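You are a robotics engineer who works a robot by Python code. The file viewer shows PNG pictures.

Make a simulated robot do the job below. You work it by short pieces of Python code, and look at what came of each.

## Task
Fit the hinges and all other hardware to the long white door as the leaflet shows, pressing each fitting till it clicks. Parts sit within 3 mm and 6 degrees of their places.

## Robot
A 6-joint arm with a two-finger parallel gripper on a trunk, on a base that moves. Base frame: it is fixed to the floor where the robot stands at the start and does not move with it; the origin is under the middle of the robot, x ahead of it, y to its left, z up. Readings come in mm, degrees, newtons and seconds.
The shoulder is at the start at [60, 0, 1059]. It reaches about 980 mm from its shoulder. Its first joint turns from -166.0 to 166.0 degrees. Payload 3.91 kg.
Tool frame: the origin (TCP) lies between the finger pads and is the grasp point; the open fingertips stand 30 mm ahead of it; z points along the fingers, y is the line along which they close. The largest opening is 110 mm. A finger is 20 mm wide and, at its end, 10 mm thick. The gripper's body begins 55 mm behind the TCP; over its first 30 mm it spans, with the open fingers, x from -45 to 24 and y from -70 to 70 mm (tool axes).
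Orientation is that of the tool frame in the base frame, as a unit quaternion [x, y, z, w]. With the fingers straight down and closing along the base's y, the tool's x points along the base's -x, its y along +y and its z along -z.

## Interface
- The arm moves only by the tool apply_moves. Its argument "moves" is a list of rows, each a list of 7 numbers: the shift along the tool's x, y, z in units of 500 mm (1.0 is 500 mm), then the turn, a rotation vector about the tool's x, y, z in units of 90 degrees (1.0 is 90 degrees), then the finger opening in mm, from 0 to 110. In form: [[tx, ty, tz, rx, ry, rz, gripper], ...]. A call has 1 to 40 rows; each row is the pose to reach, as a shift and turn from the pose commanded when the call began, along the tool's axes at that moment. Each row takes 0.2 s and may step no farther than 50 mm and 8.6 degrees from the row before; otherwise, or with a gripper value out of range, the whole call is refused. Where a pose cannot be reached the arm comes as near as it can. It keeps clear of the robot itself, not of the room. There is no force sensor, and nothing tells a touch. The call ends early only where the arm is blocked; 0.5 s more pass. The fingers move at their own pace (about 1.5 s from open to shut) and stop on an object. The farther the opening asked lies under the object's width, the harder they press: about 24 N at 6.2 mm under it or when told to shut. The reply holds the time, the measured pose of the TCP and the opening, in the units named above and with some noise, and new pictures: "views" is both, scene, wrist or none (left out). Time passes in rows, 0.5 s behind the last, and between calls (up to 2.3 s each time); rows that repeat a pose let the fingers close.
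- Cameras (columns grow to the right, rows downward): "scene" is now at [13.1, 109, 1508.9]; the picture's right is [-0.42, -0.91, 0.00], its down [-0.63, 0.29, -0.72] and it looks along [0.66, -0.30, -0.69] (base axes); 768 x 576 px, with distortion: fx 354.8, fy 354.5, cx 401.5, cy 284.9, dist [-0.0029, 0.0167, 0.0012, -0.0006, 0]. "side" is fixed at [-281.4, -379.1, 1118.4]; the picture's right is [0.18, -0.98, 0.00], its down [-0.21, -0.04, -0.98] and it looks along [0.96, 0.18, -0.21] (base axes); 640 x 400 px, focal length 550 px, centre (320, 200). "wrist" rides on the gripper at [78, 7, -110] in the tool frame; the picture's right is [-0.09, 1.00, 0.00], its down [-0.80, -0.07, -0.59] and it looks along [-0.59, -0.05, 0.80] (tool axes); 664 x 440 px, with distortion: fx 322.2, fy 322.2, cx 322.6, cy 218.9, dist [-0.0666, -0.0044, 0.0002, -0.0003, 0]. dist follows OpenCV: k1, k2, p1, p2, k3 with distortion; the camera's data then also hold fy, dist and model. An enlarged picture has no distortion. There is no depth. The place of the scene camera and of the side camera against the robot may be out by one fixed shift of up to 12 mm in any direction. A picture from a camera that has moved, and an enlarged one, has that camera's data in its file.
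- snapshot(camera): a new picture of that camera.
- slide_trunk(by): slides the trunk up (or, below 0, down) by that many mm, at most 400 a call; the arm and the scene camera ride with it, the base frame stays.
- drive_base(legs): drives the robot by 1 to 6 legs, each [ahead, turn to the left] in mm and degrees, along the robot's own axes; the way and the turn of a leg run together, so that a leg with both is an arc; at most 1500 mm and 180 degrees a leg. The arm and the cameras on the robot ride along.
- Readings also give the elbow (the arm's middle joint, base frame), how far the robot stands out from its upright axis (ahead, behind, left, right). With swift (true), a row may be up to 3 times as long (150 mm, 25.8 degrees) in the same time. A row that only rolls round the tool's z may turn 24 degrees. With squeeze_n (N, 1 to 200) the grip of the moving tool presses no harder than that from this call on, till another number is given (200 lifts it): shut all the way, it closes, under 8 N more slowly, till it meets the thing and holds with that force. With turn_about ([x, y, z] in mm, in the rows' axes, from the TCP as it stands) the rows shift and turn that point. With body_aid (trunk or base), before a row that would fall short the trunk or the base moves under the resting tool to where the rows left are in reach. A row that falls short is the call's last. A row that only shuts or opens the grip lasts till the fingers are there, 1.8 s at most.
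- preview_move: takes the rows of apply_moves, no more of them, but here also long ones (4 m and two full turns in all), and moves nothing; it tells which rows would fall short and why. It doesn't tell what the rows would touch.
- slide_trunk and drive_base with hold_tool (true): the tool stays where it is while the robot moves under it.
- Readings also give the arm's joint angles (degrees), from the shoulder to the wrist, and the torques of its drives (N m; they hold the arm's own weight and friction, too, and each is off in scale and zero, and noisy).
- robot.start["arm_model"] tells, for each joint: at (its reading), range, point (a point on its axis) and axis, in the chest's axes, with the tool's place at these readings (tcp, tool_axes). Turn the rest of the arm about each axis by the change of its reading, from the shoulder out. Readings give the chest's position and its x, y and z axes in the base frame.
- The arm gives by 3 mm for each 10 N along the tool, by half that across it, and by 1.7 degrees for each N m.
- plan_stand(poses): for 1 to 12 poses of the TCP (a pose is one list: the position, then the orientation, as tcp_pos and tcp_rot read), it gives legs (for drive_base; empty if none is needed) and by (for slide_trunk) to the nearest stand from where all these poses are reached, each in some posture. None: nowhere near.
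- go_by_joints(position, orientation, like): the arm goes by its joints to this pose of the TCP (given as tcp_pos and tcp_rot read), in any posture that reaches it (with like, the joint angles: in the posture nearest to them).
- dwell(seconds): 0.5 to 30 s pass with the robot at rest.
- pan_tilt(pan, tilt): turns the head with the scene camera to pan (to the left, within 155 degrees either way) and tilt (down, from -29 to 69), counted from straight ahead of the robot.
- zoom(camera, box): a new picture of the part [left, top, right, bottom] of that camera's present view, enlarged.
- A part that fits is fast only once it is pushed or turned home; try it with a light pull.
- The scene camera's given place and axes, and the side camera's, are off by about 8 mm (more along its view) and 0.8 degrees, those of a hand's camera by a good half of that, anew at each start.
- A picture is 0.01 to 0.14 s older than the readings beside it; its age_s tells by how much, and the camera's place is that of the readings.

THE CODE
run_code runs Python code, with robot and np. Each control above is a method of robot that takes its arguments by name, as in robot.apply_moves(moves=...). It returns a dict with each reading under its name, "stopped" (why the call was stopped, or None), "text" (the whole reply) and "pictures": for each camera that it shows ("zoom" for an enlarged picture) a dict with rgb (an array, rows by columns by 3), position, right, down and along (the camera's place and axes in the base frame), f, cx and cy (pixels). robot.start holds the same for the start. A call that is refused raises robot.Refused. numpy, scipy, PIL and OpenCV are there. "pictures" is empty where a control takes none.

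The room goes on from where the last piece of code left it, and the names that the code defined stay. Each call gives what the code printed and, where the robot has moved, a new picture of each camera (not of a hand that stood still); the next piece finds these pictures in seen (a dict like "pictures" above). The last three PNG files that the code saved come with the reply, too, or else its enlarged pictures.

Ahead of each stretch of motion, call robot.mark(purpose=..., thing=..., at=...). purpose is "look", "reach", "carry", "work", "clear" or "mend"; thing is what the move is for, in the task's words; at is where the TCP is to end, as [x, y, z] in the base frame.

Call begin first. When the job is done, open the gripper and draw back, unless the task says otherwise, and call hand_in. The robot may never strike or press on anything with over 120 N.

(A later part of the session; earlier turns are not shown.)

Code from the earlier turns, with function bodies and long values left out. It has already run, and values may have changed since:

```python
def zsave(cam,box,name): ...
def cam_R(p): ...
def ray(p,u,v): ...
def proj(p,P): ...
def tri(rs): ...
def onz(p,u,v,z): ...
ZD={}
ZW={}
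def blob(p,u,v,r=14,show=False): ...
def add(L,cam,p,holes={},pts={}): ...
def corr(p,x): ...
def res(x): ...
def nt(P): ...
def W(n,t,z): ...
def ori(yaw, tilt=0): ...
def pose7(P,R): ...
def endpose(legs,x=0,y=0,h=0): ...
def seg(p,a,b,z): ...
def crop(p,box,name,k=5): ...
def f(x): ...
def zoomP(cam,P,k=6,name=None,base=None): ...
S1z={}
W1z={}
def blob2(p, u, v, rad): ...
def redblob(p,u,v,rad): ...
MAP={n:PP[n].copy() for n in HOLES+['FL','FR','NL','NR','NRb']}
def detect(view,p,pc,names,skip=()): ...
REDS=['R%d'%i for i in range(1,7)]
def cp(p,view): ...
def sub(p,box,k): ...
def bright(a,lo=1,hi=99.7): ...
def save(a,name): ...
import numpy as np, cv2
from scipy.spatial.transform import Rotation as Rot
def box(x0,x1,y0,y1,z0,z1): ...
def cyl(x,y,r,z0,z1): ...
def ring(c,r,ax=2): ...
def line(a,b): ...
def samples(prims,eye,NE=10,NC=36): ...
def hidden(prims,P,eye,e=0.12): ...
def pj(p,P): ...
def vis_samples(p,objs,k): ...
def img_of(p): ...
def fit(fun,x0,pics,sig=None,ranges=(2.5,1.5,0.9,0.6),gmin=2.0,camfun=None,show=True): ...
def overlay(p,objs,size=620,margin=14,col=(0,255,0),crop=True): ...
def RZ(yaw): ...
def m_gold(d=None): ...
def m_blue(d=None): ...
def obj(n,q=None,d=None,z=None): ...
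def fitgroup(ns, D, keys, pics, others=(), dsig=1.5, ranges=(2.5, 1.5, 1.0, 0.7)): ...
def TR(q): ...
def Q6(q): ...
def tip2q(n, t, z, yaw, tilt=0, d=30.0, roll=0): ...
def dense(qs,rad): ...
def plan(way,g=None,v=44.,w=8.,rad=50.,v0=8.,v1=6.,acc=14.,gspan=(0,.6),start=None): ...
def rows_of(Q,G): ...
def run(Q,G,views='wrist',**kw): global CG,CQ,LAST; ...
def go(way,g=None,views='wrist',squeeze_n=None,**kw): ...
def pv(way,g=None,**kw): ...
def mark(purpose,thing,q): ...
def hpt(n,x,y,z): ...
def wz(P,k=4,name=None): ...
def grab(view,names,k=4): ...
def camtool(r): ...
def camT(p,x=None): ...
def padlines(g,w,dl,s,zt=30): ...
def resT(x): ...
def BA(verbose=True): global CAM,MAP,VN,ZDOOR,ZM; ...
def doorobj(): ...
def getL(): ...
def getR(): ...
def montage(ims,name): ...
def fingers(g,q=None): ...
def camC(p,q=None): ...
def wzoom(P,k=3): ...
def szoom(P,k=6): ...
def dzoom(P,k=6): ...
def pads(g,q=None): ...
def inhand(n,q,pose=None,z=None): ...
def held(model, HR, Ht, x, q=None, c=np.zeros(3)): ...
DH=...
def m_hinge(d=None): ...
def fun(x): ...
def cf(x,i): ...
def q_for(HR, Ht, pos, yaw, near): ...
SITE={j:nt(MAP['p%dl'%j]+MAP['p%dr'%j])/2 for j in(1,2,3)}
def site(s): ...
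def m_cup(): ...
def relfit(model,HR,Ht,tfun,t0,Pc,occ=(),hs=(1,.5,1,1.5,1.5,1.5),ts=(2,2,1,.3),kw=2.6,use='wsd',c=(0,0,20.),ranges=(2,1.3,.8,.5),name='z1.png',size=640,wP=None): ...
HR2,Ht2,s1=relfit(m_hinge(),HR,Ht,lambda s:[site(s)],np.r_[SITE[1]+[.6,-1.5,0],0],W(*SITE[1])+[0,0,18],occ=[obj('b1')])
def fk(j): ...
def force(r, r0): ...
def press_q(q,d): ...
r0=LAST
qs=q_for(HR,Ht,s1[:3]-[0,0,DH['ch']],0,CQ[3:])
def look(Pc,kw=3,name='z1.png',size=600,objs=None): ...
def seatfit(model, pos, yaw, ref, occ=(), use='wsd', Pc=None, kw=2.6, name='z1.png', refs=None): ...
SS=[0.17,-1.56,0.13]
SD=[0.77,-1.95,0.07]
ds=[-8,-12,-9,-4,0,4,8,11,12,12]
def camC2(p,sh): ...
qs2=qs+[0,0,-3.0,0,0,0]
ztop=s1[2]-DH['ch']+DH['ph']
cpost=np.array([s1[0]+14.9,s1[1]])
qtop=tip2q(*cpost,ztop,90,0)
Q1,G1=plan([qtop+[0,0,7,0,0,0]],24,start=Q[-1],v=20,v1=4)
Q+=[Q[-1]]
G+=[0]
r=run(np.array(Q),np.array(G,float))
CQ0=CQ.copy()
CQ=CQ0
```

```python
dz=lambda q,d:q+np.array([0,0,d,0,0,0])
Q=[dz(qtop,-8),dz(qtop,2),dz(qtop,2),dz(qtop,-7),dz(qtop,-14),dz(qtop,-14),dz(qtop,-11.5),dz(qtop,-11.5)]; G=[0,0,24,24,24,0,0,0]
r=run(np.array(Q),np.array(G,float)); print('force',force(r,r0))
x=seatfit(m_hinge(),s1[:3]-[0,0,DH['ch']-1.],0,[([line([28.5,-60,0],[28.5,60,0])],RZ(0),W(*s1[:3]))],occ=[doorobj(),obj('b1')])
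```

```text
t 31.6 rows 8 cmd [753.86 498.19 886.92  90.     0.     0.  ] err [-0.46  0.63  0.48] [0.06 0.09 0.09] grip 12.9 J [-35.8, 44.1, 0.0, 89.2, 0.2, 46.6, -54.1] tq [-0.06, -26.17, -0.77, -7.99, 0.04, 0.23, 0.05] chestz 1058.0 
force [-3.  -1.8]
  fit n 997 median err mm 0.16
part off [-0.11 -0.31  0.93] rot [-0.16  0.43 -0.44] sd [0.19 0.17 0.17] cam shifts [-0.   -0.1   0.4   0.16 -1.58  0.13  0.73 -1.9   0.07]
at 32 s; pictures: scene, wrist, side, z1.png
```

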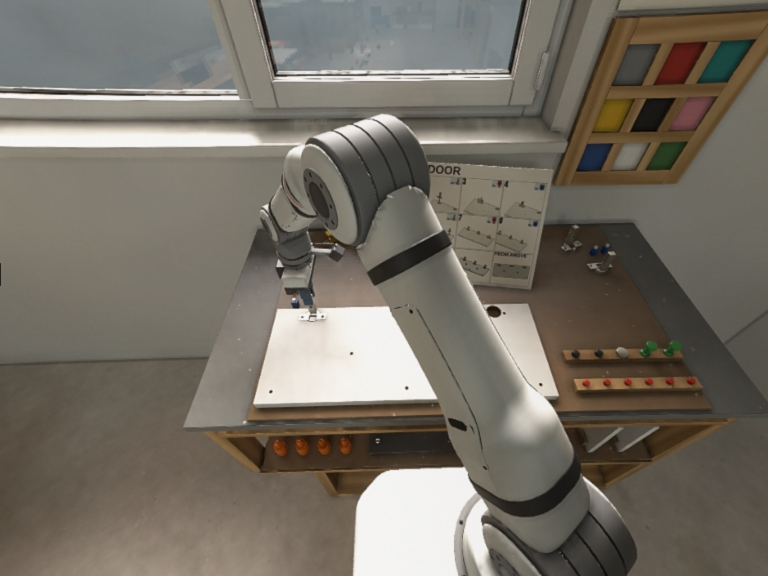

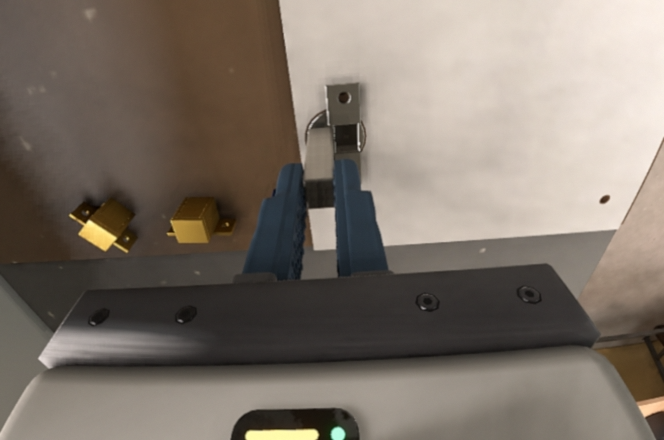

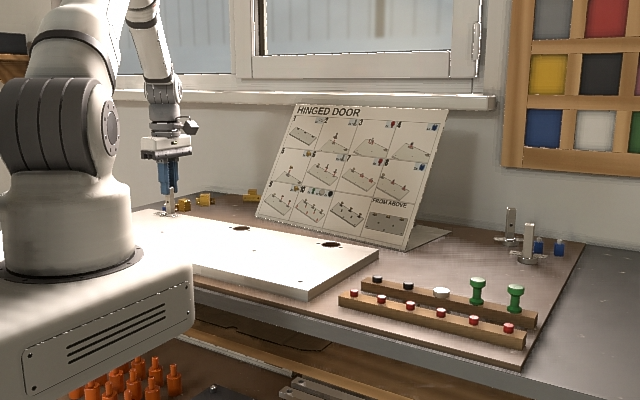

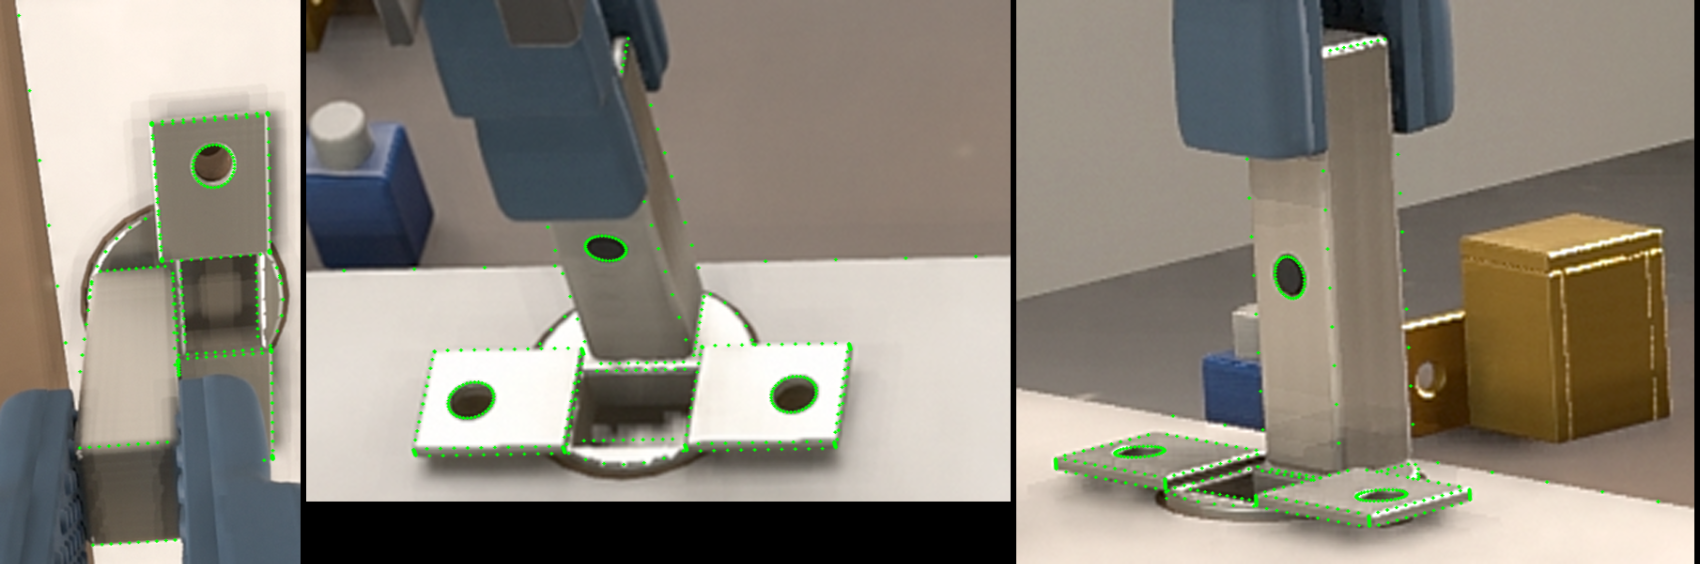

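```python
ZD['K1']=robot.zoom(camera='side',box=[335,262,442,329])['pictures']['zoom']; ZD['K2']=robot.zoom(camera='side',box=[425,270,540,342])['pictures']['zoom']
picsK=[cp(W1z[k],'W1') for k in 'abcd']+[cp(ZW[k],'W0') for k in 'ab']+[cp(ZD[k],'D') for k in('K1','K2')]+[cp(S1z['f'],'S1')]
def cylobj(prims,n,t,z): return (prims,RZ(0),W(n,t,z))
RK={n:nt(MAP[n])[:2] for n in REDS}
def fun(x): return [cylobj([cyl(0,0,x[0],0,x[1])],*x[3+2*i:5+2*i],x[2]) for i in range(6)]
x,sd=fit(fun,np.r_[5.5,8,803.8,np.ravel([RK[n] for n in REDS])],picksK:=picsK,[1,1,1]+[1]*12); print(x)
xr=x
ims=[overlay(picsK[6],fun(x)[:2],300),overlay(picsK[1],fun(x)[:2],300)]
def m_green(d): return [cyl(0,0,d[0],0,d[1]),cyl(0,0,d[2],d[1]+2,d[3]),cyl(0,0,d[4],d[3]+2,d[5])]
def fun2(x):
    P=x[10:].reshape(5,2); z=xr[2]
    return [cylobj([cyl(0,0,x[0],0,x[1])],*P[0],z),cylobj([cyl(0,0,x[0],0,x[1])],*P[1],z),cylobj([cyl(0,0,x[2],0,x[3])],*P[2],z),cylobj(m_green(x[4:10]),*P[3],z),cylobj(m_green(x[4:10]),*P[4],z)]
x2,sd=fit(fun2,np.r_[7,8,11,8,10,3,5.5,22,10,34,np.ravel([[621.6,-99.3-52*i] for i in range(5)])],picsK,[1.5]*10+[2]*10,ranges=(3,2,1.2,.7)); print(x2)
montage(ims+[overlay(picsK[6],fun2(x2)[:2],300)],'z1.png'); montage([overlay(picsK[7],fun2(x2)[2:],600),overlay(picsK[2],fun2(x2)[2:],600)],'z2.png')
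```

```text
fit n 1760 median err mm 0.14
[   5.97    8.85  803.69  551.46  -95.59  551.49 -139.66  551.51 -183.76  551.52 -227.84  551.44 -271.99  551.43 -316.05]
  fit n 2432 median err mm 0.1
[   7.83    7.62   11.93    7.78    9.91    4.11    5.68   24.96   10.83   34.24  621.67  -98.63  621.69 -150.74  621.61 -202.78  621.67 -254.91  621.71
 -307.01]
at 32 s; pictures: z1.png, z2.png
```

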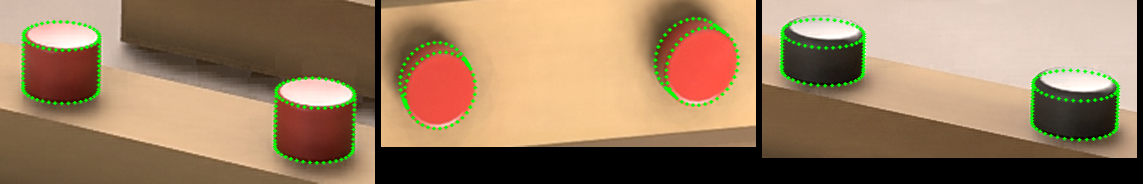

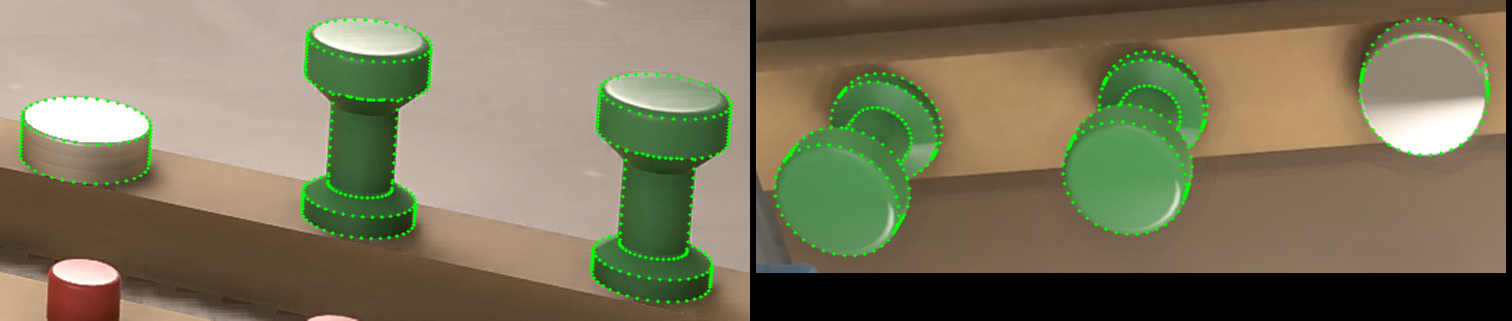

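```python
ZR=xr[2]
RK={n:xr[3+2*i:5+2*i].copy() for i,n in enumerate(REDS)}; RK.update({n:x2[10+2*i:12+2*i].copy() for i,n in enumerate(['K1','K2','Wh','G1','G2'])})
DR=dict(r=6,h=9,sr=2.5,sl=11)
def m_red(d=None,shank=True):
    d=d or DR; return [cyl(0,0,d['r'],0,d['h'])]+([cyl(0,0,d['sr'],-d['sl'],0)] if shank else [])
mark('work','hinge',dz(qtop,-14))
qa=dz(qtop,-15.5)+[0,0,0,.35,0,0]
r=run(np.array([qa,qa]),np.array([0,24.]),views='none')
qg=tip2q(*RK['R1'],ZR+1.8,90); qh=dz(qg,22)
mark('reach','red pin',qg)
r=go([dz(qa,45),dz(qg,62)+[10,30,0,0,0,0],qh],24,rad=[22,45],v1=4)
pw=wzoom(W(*RK['R1'],ZR+4),3); pw['occ']=[fingers(24)]
fun=lambda x:[cylobj(m_red(shank=False),*x)]
x,sd=fit(fun,np.r_[RK['R1'],ZR],[pw],[2,2,.3]); print(x,x[:2]-RK['R1'])
ims=[overlay(pw,fun(x),500,60)]
pd=dzoom(W(*RK['R1'],ZR+15)); ims.append(overlay(pd,fun(x)+[pads(24)],600)); montage(ims,'z1.png')
```

```text
t 32.5 rows 2 cmd [753.86 498.19 882.92  90.35   0.     0.  ] err [-2.26  1.1   1.38] [ 0.13  0.19 -0.  ] grip 24.2 J [-35.9, 44.4, 0.0, 89.4, 0.2, 46.3, -54.3] tq [-1.23, -25.3, -1.45, -7.19, 0.05, 0.19, 0.05] chestz 1058.0 
t 36.5 rows 18 cmd [551.46 -95.59 857.49  90.     0.     0.  ] err [-1.79 -1.61 -1.89] [ 0.09 -0.06 -0.07] grip 24.2 J [40.8, 26.7, 0.0, 134.3, 0.3, 19.1, -130.6] tq [-0.8, -17.76, -1.16, -3.97, -0.1, 0.12, 0.09] chestz 1058.1 
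  fit n 73 median err mm 0.12
[552.46 -95.73 803.71] [ 1.01 -0.15]
at 36 s; pictures: scene, wrist, side, z1.png
```

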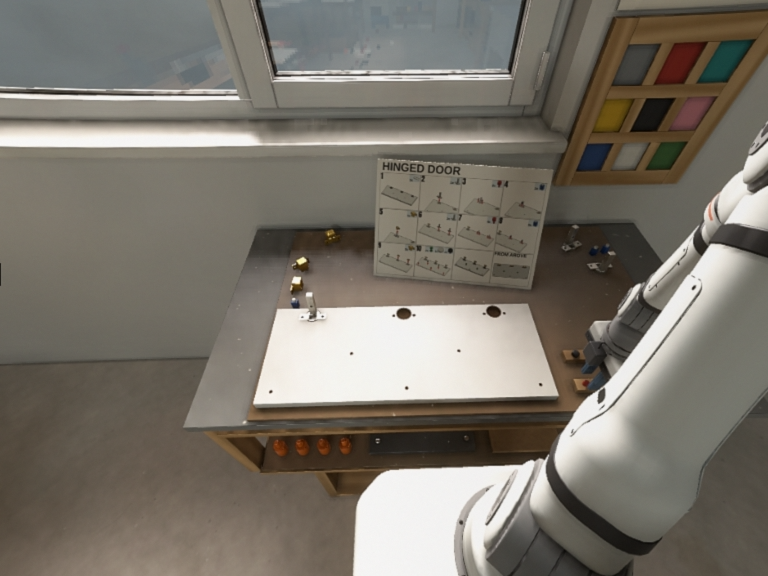

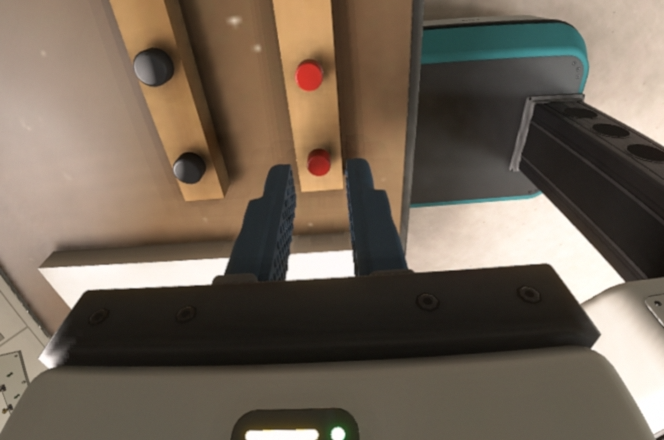

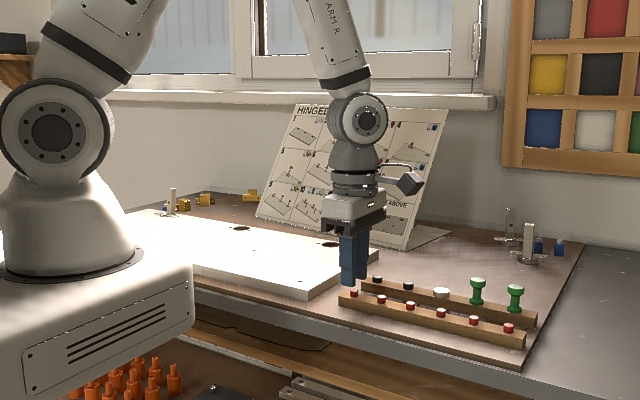

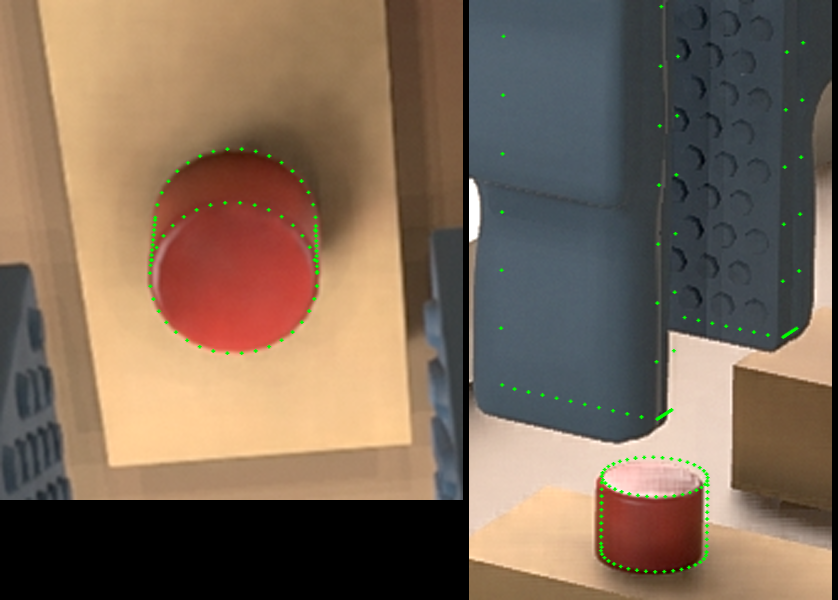

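```python
DK=dict(r=7.9,h=7.8); DW=dict(r=11.95,h=7.8); DGN=list(x2[4:10])
def m_rack(n): return m_red(shank=False) if n[0]=='R' else [cyl(0,0,DK['r'],0,DK['h'])] if n[0]=='K' else [cyl(0,0,DW['r'],0,DW['h'])] if n[0]=='W' else m_green(DGN)
def locate(objs,pts,k=3,name='z1.png',sig=(2,2,2,.15,.15,.15),occ=(),ranges=(3,1.8,1,.5),size=420,x0=None):
    # shift that takes map places to the commanded frame, from the wrist camera
    oc=[fingers(LAST['gripper_width'])]+list(occ); pl=[dict(wzoom(P,k),occ=oc) for P in pts]; C=TR(CQ)[0]+TR(CQ)[1][:,2]*30
    def fun(x):
        dR=Rot.from_rotvec(W(*np.radians(x[3:6]))).as_matrix(); return [(m,dR@R,dR@(t-C)+C+W(*x[:3])) for m,R,t in objs]
    x,sd=fit(fun,np.zeros(6) if x0 is None else np.r_[x0,0,0,0],pl,sig,ranges=ranges); print('shift',x[:3],'rot',x[3:],'sd',sd[:3])
    if name: montage([overlay(p,fun(x),size) for p in pl],name)
    return x[:3]
def rackobjs(ns): return [cylobj(m_rack(n),*RK[n],ZR) for n in ns]
sh=locate(rackobjs(['R1','R2','K1','K2']),[W(551,-118,808),W(621,-125,808)],k=2.6)
print(camtool(r))
```

```text
fit n 340 median err mm 0.11
shift [ 0.81 -0.64  1.1 ] rot [-0.02 -0.09  0.03] sd [0.06 0.09 0.21]
(array([  78.17,    6.32, -108.81]), array([ 0.04, -0.08,  0.04]))
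at 36 s; pictures: z1.png
```

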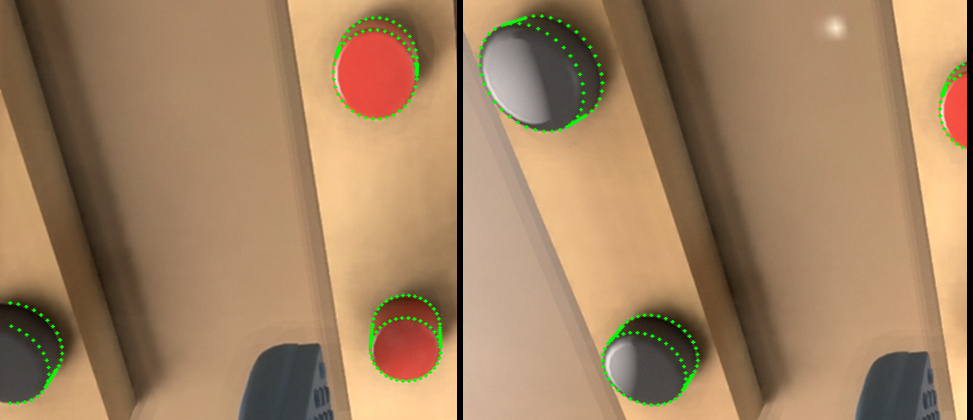

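```python
SHK=np.array([.85,-.6,1.3])
def pick_rack(n,thing,g0,clear=1.8,sh=None):
    base=np.r_[RK[n],ZR]+(SHK if sh is None else sh); qg=tip2q(*(base+[0,0,clear]),90); return base,qg
base,qg=pick_rack('R1','red pin',24)
Q,G=plan([qg],24,v=14,v0=6,v1=2); Q=np.vstack([Q,Q[-1:]]); G=np.r_[G,0]
r=run(Q,G,views='none')
HR,Ht=TR(qg)[1].T@RZ(0),TR(qg)[1].T@(W(*base)-TR(qg)[0]); print(Ht)
ZW_=DH['wt']
def q_up(Ht,pos,yaw=90): return np.r_[nt(W(*pos)-ori(yaw)@Ht),yaw,0,0]
hole=s1[:3]+[0,24.3,ZW_]
qh=q_up(Ht,hole+[0,0,21])
mark('carry','red pin',dz(qh,-21))
Q1,G1=plan([dz(qg,18)],0,v=10,v0=4,v1=10)
way=[dz(qg,50),dz(qh,50)+[-45,0,0,0,0,0],qh]
Q2,G2=plan(way,0,start=Q1[-1],v0=12,rad=[30,45],v1=4)
r=run(np.vstack([Q1,Q2]),np.r_[G1,G2])
pl=look(W(*hole)+[0,0,15],name='z2.png')
```

```text
t 38.1 rows 4 cmd [552.31 -96.19 836.79  90.     0.     0.  ] err [-0.13 -1.1   0.21] [ 0.09 -0.06 -0.07] grip 10.7 J [40.7, 29.9, 0.0, 134.0, 0.1, 16.1, -130.2] tq [-0.46, -17.4, -1.56, -4.12, 0.04, 0.1, 0.03] chestz 1058.0 
[ 0.  -0.  31.8]
t 42.9 rows 21 cmd [738.96 522.49 861.32  90.     0.     0.  ] err [-2.17  0.85  0.78] [ 0.09 -0.06 -0.07] grip 10.7 J [-38.5, 46.8, 0.0, 88.7, 0.1, 44.5, -51.1] tq [-0.22, -26.42, -0.85, -7.08, 0.04, 0.09, 0.03] chestz 1058.0
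at 43 s; pictures: scene, wrist, side, z2.png
```

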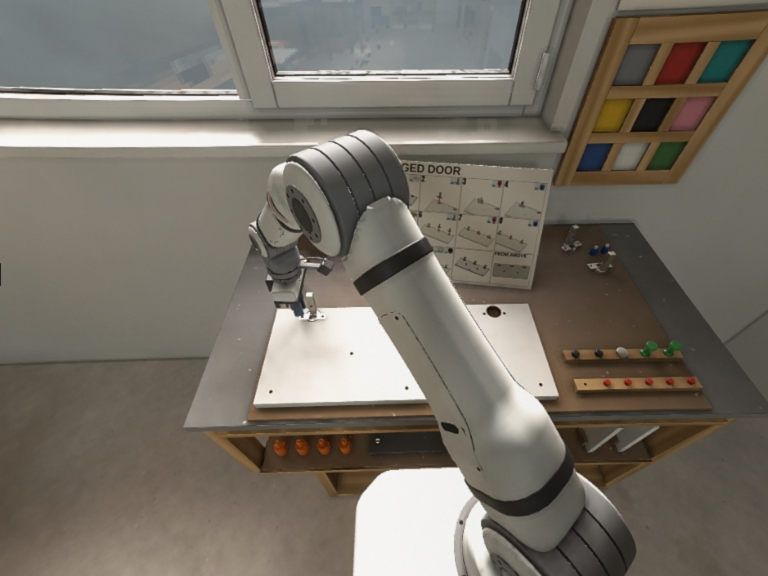

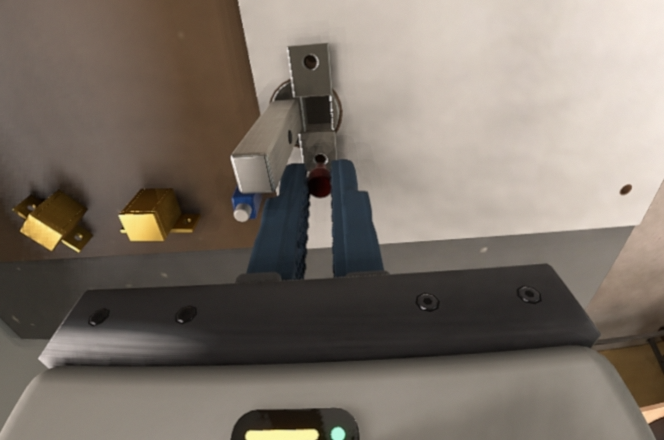

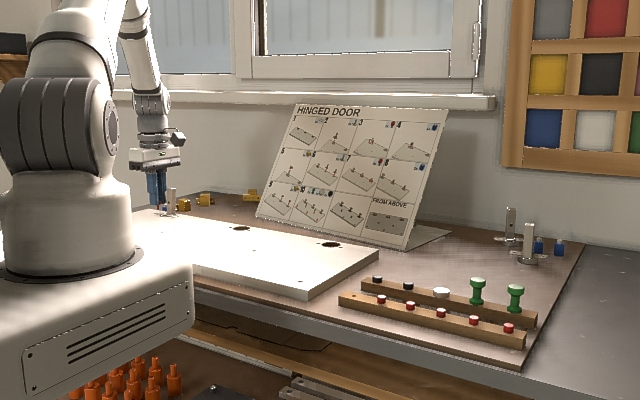

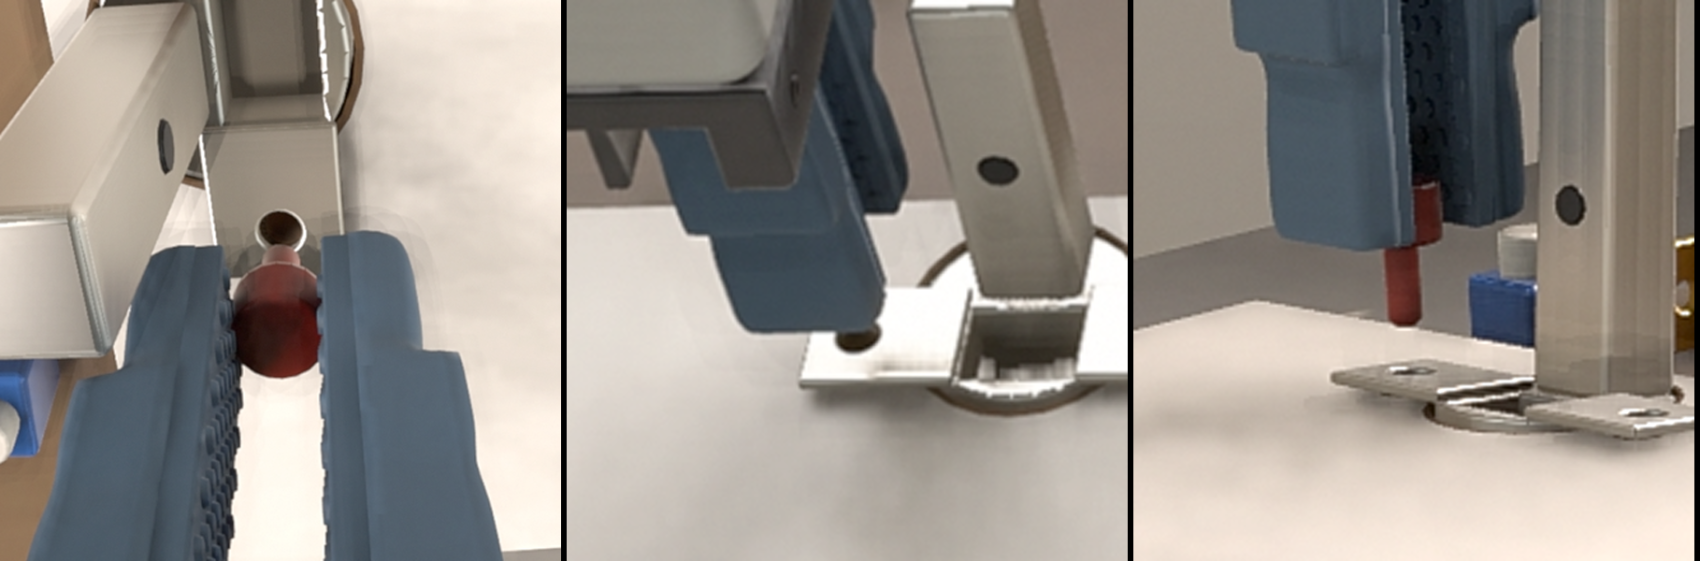

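```python
x=seatfit(m_hinge(),s1[:3]-[0,0,DH['ch']-1.5],0,[([line([28.5,-60,0],[28.5,60,0])],RZ(0),W(*s1[:3]))],occ=[doorobj(),obj('b1')],kw=2.4,Pc=W(*s1[:3])+[0,0,20])
p=dzoom(W(*s1[:3])+[0,0,5]); uv=pj(p,W(*s1[:3])[None])[0][0].astype(int)
save(sub(p,(uv[0]-110,uv[1]-60,uv[0]+110,uv[1]+40),6)['rgb'],'z2.png')
```

```text
fit n 1019 median err mm 0.21
part off [ 0.27 -0.13 -0.56] rot [ 0.25  3.79 -0.12] sd [0.22 0.18 0.17] cam shifts [ 0.99  0.12  0.64  0.17 -1.57  0.13  0.76 -1.93  0.09]
at 43 s; pictures: z1.png, z2.png
```

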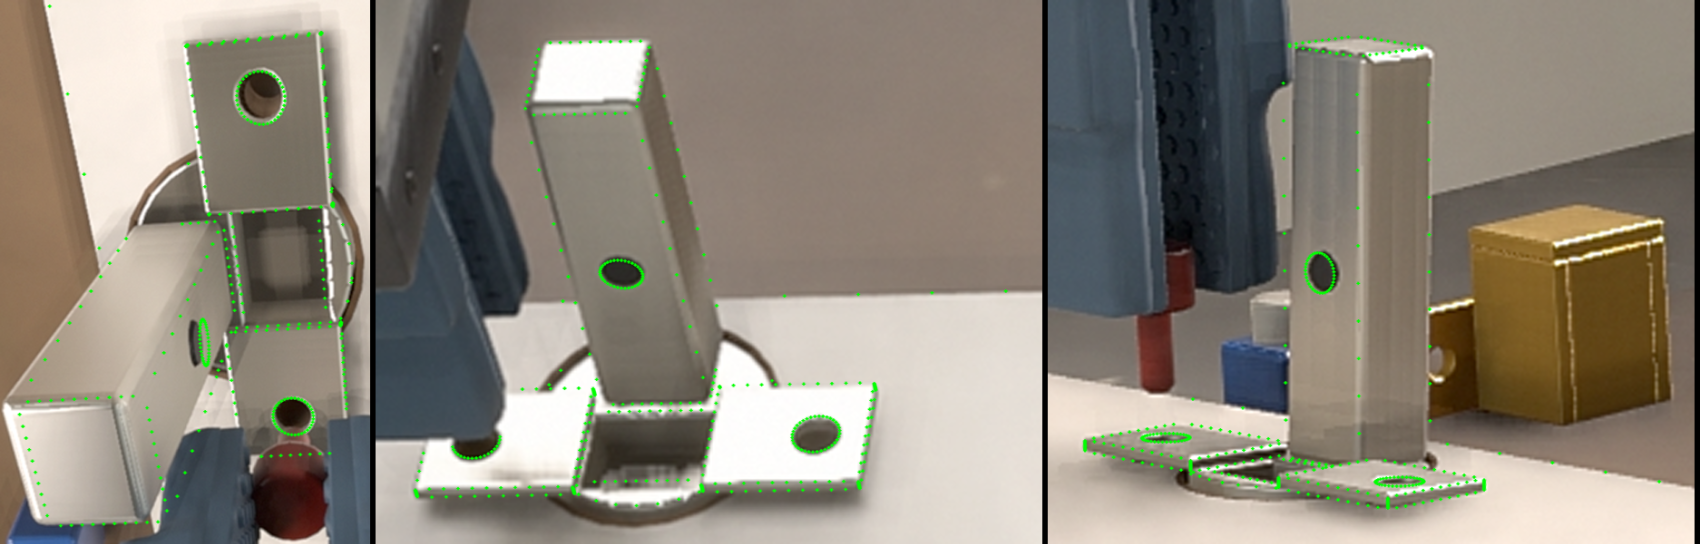

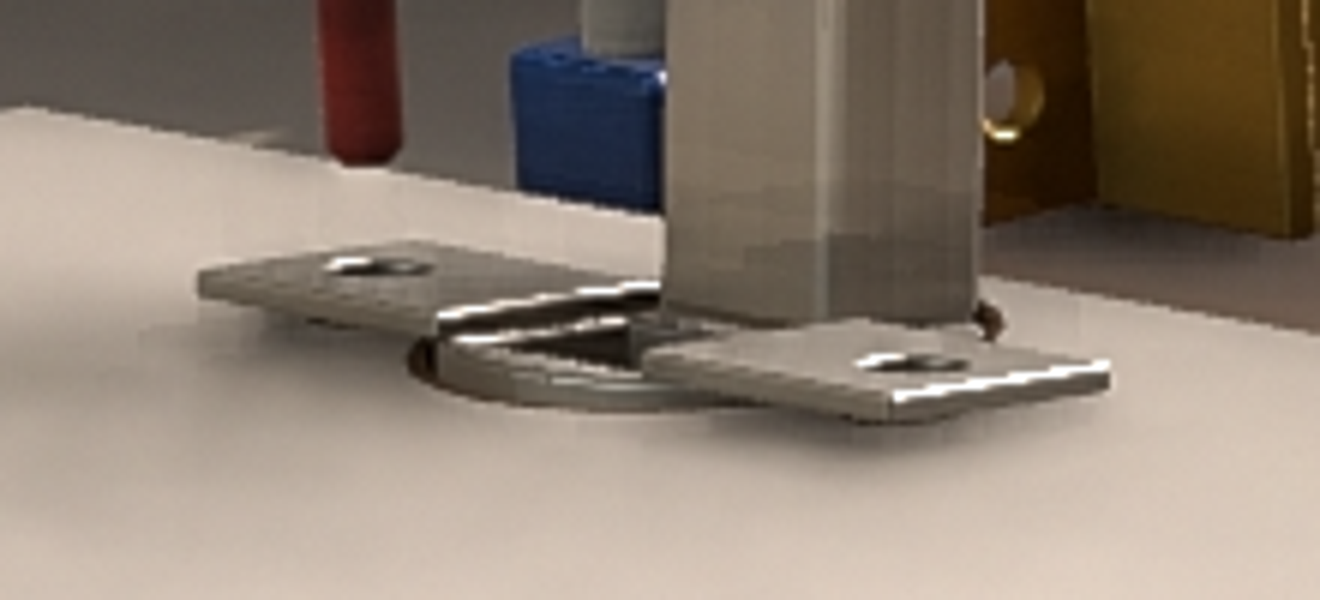

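```python
def hinge_at(s,x):
    # site s, x=(dn,dt,dz,rn,rt,rz) about the middle of the wings' underside
    R=Rot.from_rotvec(W(*np.radians(x[3:6]))).as_matrix()@RZ(0); return (m_hinge(),R,W(*(s[:3]+x[:3]))-R@np.array([0,0,DH['ch']]))
def doorfeat(j,s):
    o=SITE[j]; L=[ring([6,0,0],18.6),line([28.5,-70,0],[28.5,70,0])]
    for n in ('bL','cap','bR','kL','kR'): L.append(ring(nt(MAP[n])-o,3.9))
    return (L,RZ(0),W(*s[:3]))
oc=[fingers(10.7),obj('b1')]
Pc=W(*s1[:3])+[0,10,20]
pl=[wzoom(Pc,2.4),wzoom(W(*hole)+[0,0,15],5),wzoom(MAP['bL'],5),szoom(Pc),dzoom(Pc)]
pl=[dict(p,occ=oc) for p in pl]; kind='wwwsd'
def fun(x):
    d=dict(DR,sr=x[15],sl=x[16]); return [held(m_red(d),HR,Ht,x[:6],c=np.array([0,0,27.])),hinge_at(x[6:9],x[9:15]),doorfeat(1,x[6:9])]
def cf(x,i):
    if kind[i]=='w': return pl[i]
    k=17 if kind[i]=='s' else 20; return dict(pl[i],position=pl[i]['position']+W(*x[k:k+3]))
x0=np.r_[np.zeros(6),s1[:3],1,0,.9,0,5,0,2.5,13,SS,SD]
x,sd=fit(fun,x0,pl,[1,.2,.7,.5,1.5,.01]+[2]*3+[1,1,1,1,3,1]+[.3,2]+[2]*6,camfun=cf,ranges=(2,1.5,1,.7,.5))
print('pin',x[:6],sd[:6],'\nsite',x[6:9],sd[6:9],'\nhinge',x[9:15],'\nshank',x[15:17],x[17:])
montage([overlay(cf(x,i),fun(x)[:2],700) for i in (0,1,4)],'z1.png')
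```

```text
fit n 1567 median err mm 0.15
pin [ 0.22  0.03  0.27  0.13 -1.78  0.  ] [0.18 0.08 0.3  0.31 0.67 0.01] 
site [738.28 497.97 806.26] [0.1  0.1  0.11] 
hinge [ 0.64 -0.12  0.97  0.1   6.45  0.13] 
shank [ 2.53 12.57] [-0.15 -1.69 -0.49  0.6  -1.56 -0.73]
at 43 s; pictures: z1.png
```

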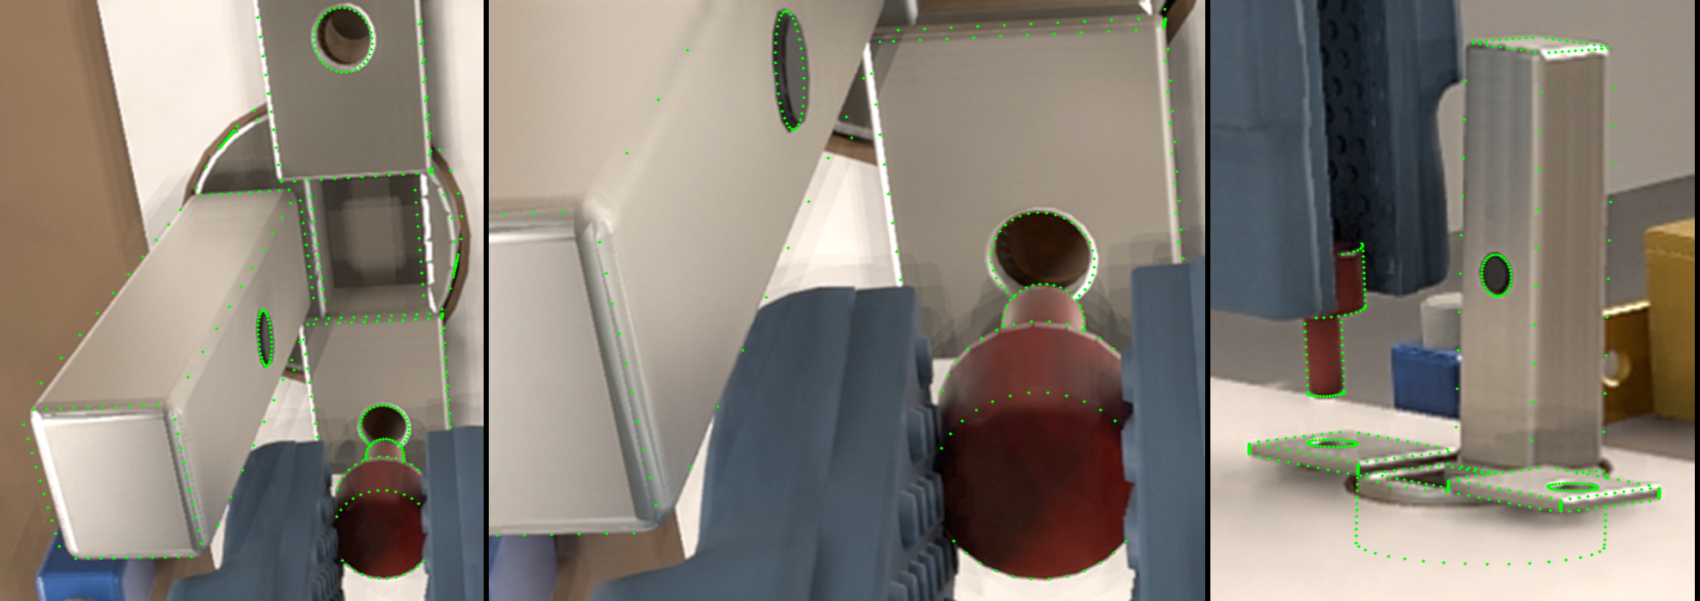

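```python
DR.update(sr=2.5,sl=12.8); s1b=x[6:9].copy()
_,R,t=fun(x)[0]; tip=nt(t+R@np.array([0,0,-8.])); head=nt(t); print(tip,head)
tgt=s1b+[.25,24.45,ZW_]
qs=CQ+np.r_[tgt[:2]-tip[:2],tgt[2]-head[2],0,0,0]; print(qs)
r0=LAST
mark('work','red pin',qs)
Q=np.array([dz(qs,d) for d in(16.5,13.5,11,8,4,0,-3,-5.5,-7,-7)])
r=run(Q,np.zeros(len(Q))); print('force',force(r,r0))
CQ0=CQ.copy(); CQ=qs.copy()
pl=look(W(*tgt)+[0,0,5],name='z2.png',kw=4)
CQ=CQ0
```

```text
[738.96 522.67 821.25] [738.94 522.42 829.25]
[738.53 522.24 840.13  90.     0.     0.  ]
t 44.9 rows 10 cmd [738.53 522.24 833.13  90.     0.     0.  ] err [-0.95  0.45  6.67] [ 0.31 -0.35 -0.16] grip 10.9 J [-38.5, 48.9, 0.0, 88.9, 0.1, 41.9, -51.1] tq [0.06, -18.37, -0.96, -2.97, 0.1, 0.36, 0.03] chestz 1057.4 
force [13.3 14.8]
at 45 s; pictures: scene, wrist, side, z2.png
```

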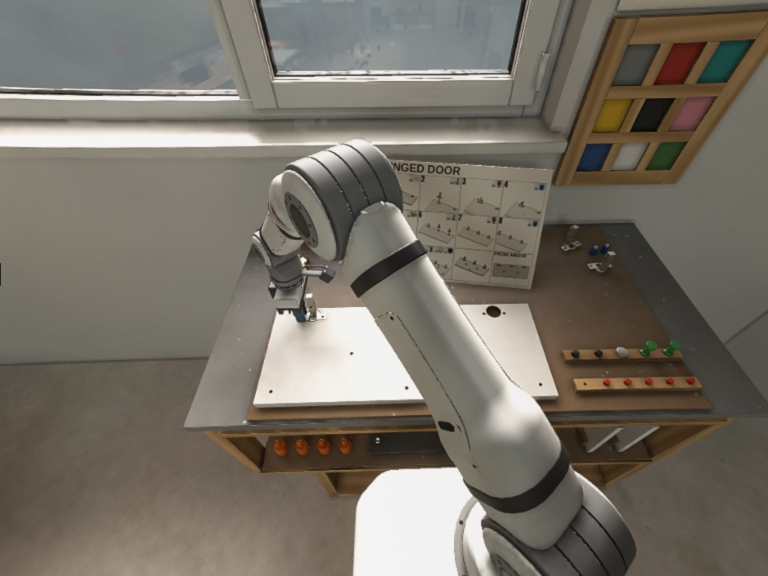

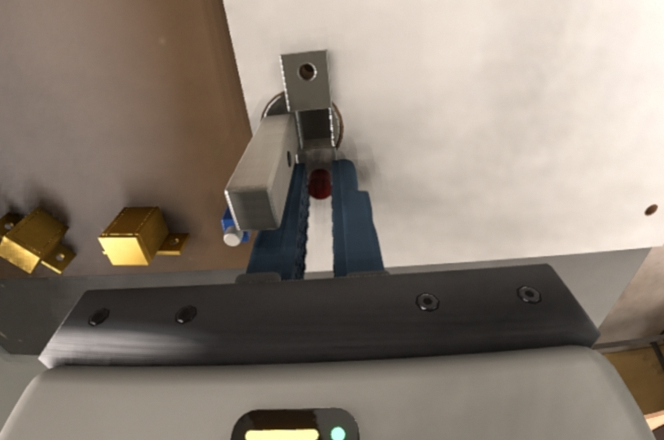

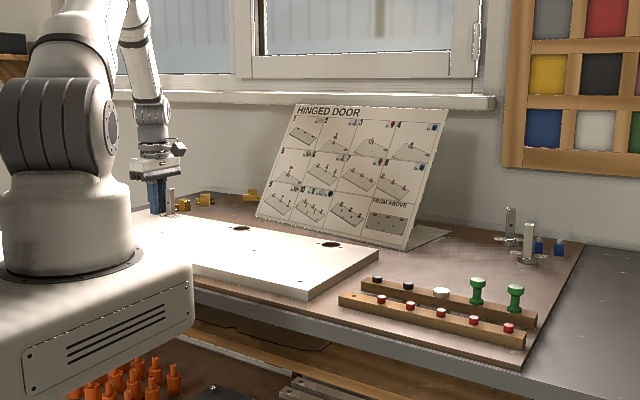

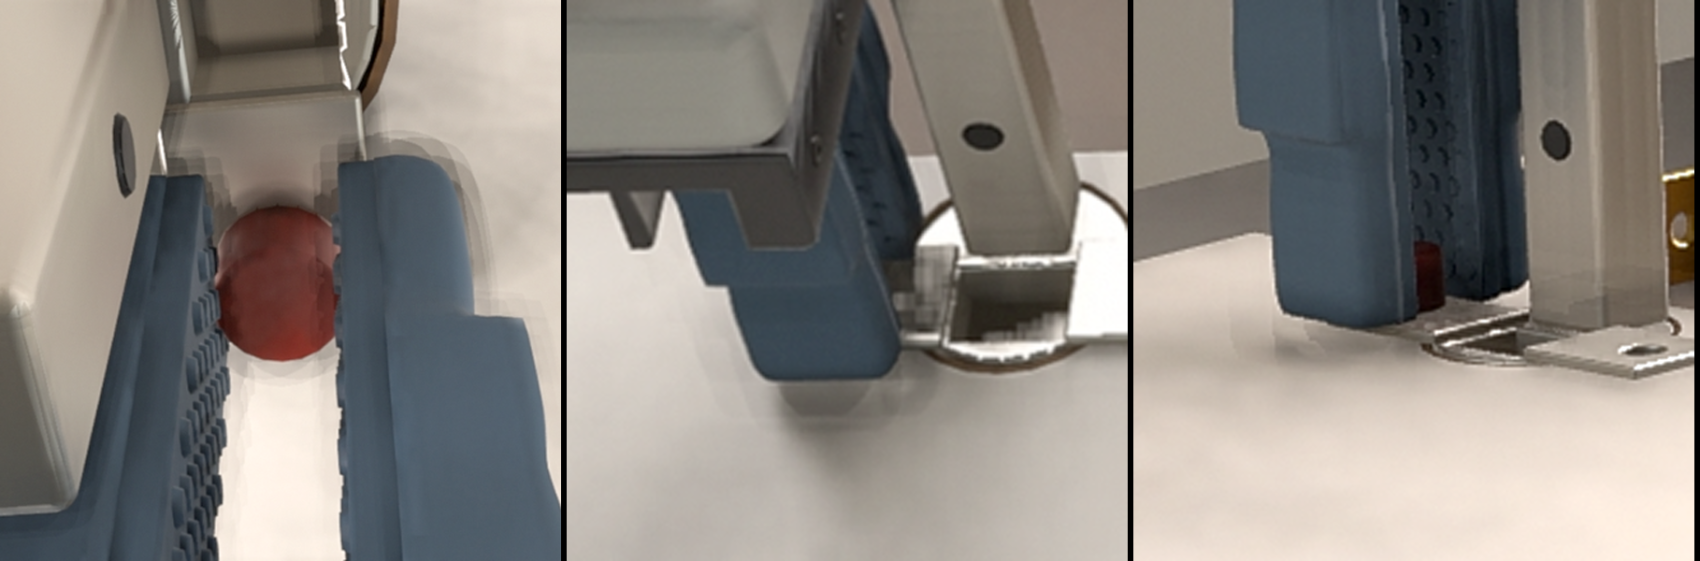

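```python
def check(model,pos,refs,pts,yaw=0,use='wd',kw=3,occ=(),q=None,z0=0,name='z1.png',lat=.2,size=520,ranges=(2.5,1.5,.8,.5),fq=None):
    """height of a part over its seat 'pos'; refs fix each camera's shift. q: where the hand really is, roughly"""
    global CQ
    CQ0=CQ.copy(); CQ=CQ0 if q is None else q
    try:
        oc=[fingers(LAST['gripper_width'])]+list(occ); pl=[];kind=[]; Pc=W(*pos)+[0,0,6]
        if 'w' in use:
            for P in pts: pl.append(wzoom(P,kw));kind.append(0)
        if 's' in use: pl.append(szoom(Pc));kind.append(1)
        if 'd' in use: pl.append(dzoom(Pc));kind.append(2)
    finally: CQ=CQ0
    pl=[dict(p,occ=oc) for p in pl]
    fun=lambda x:[(model,Rot.from_rotvec(W(*np.radians(x[3:6]))).as_matrix()@RZ(yaw),W(*(pos+x[:3])))]+refs
    def cf(x,i):
        p=dict(pl[i],position=pl[i]['position']+W(*x[6+3*kind[i]:9+3*kind[i]]))
        if kind[i]==0:
            dR=Rot.from_rotvec(W(*np.radians(x[15:18]))).as_matrix(); p=dict(p,position=Pc+dR@(p['position']-Pc),right=dR@p['right'],down=dR@p['down'],along=dR@p['along'])
        return p
    x,sd=fit(fun,np.r_[0,0,z0,0,0,0,0,0,0,SS,SD,0,0,0],pl,[lat,lat,2,.7,.7,.7]+[2]*3+[1]*6+[.3]*3,camfun=cf,ranges=ranges)
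    print('part off',x[:3],'sd z',round(sd[2],2),'rot',x[3:6],'hand shift',x[6:9],x[15:18])
    if name: montage([overlay(cf(x,i),fun(x),size) for i in range(len(pl)) if kind[i] or i==0],name)
    return x
SS=[-.15,-1.69,-.49];SD=[.6,-1.56,-.73]
dobj=lambda s:([box(-212,28.5,-600,600,-18,-.05)],RZ(0),W(*s[:3]))
refs=[hinge_at(s1b,np.zeros(6)),doorfeat(1,s1b)]
seat=s1b+[0,24.5,ZW_]
x=check(m_red(shank=False),seat,refs,[W(*s1b)+[0,0,12],MAP['bL']],q=qs,occ=[dobj(s1b)],name='z2.png')
Q=np.array([dz(qs,d) for d in(-3,0,2.2,2.2)])
r=run(Q,np.zeros(len(Q))); print('force',force(r,r0))
x=check(m_red(shank=False),seat,refs,[W(*s1b)+[0,0,12],MAP['bL']],q=dz(qs,1),occ=[dobj(s1b)],z0=1)
```

```text
fit n 698 median err mm 0.21
part off [-0.38  0.22  0.39] sd z 0.31 rot [-0.06 -0.46 -0.  ] hand shift [-0.74  0.48 -0.48] [-0.03 -0.3  -0.1 ]
t 45.8 rows 4 cmd [738.53 522.24 842.33  90.     0.     0.  ] err [-0.73  0.43 -2.53] [ 0.16  0.03 -0.16] grip 10.9 J [-38.5, 48.7, 0.0, 89.0, 0.3, 42.2, -51.3] tq [0.96, -28.25, -1.29, -7.43, -0.12, 0.82, 0.02] chestz 1057.9 
force [-3.  -1.3]
  fit n 759 median err mm 0.17
part off [-0.34  0.22  0.22] sd z 0.27 rot [-0.04 -0.47 -0.  ] hand shift [-0.72  0.23 -1.31] [ 0.15 -0.35 -0.14]
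at 46 s; pictures: scene, wrist, side, z2.png, z1.png
```

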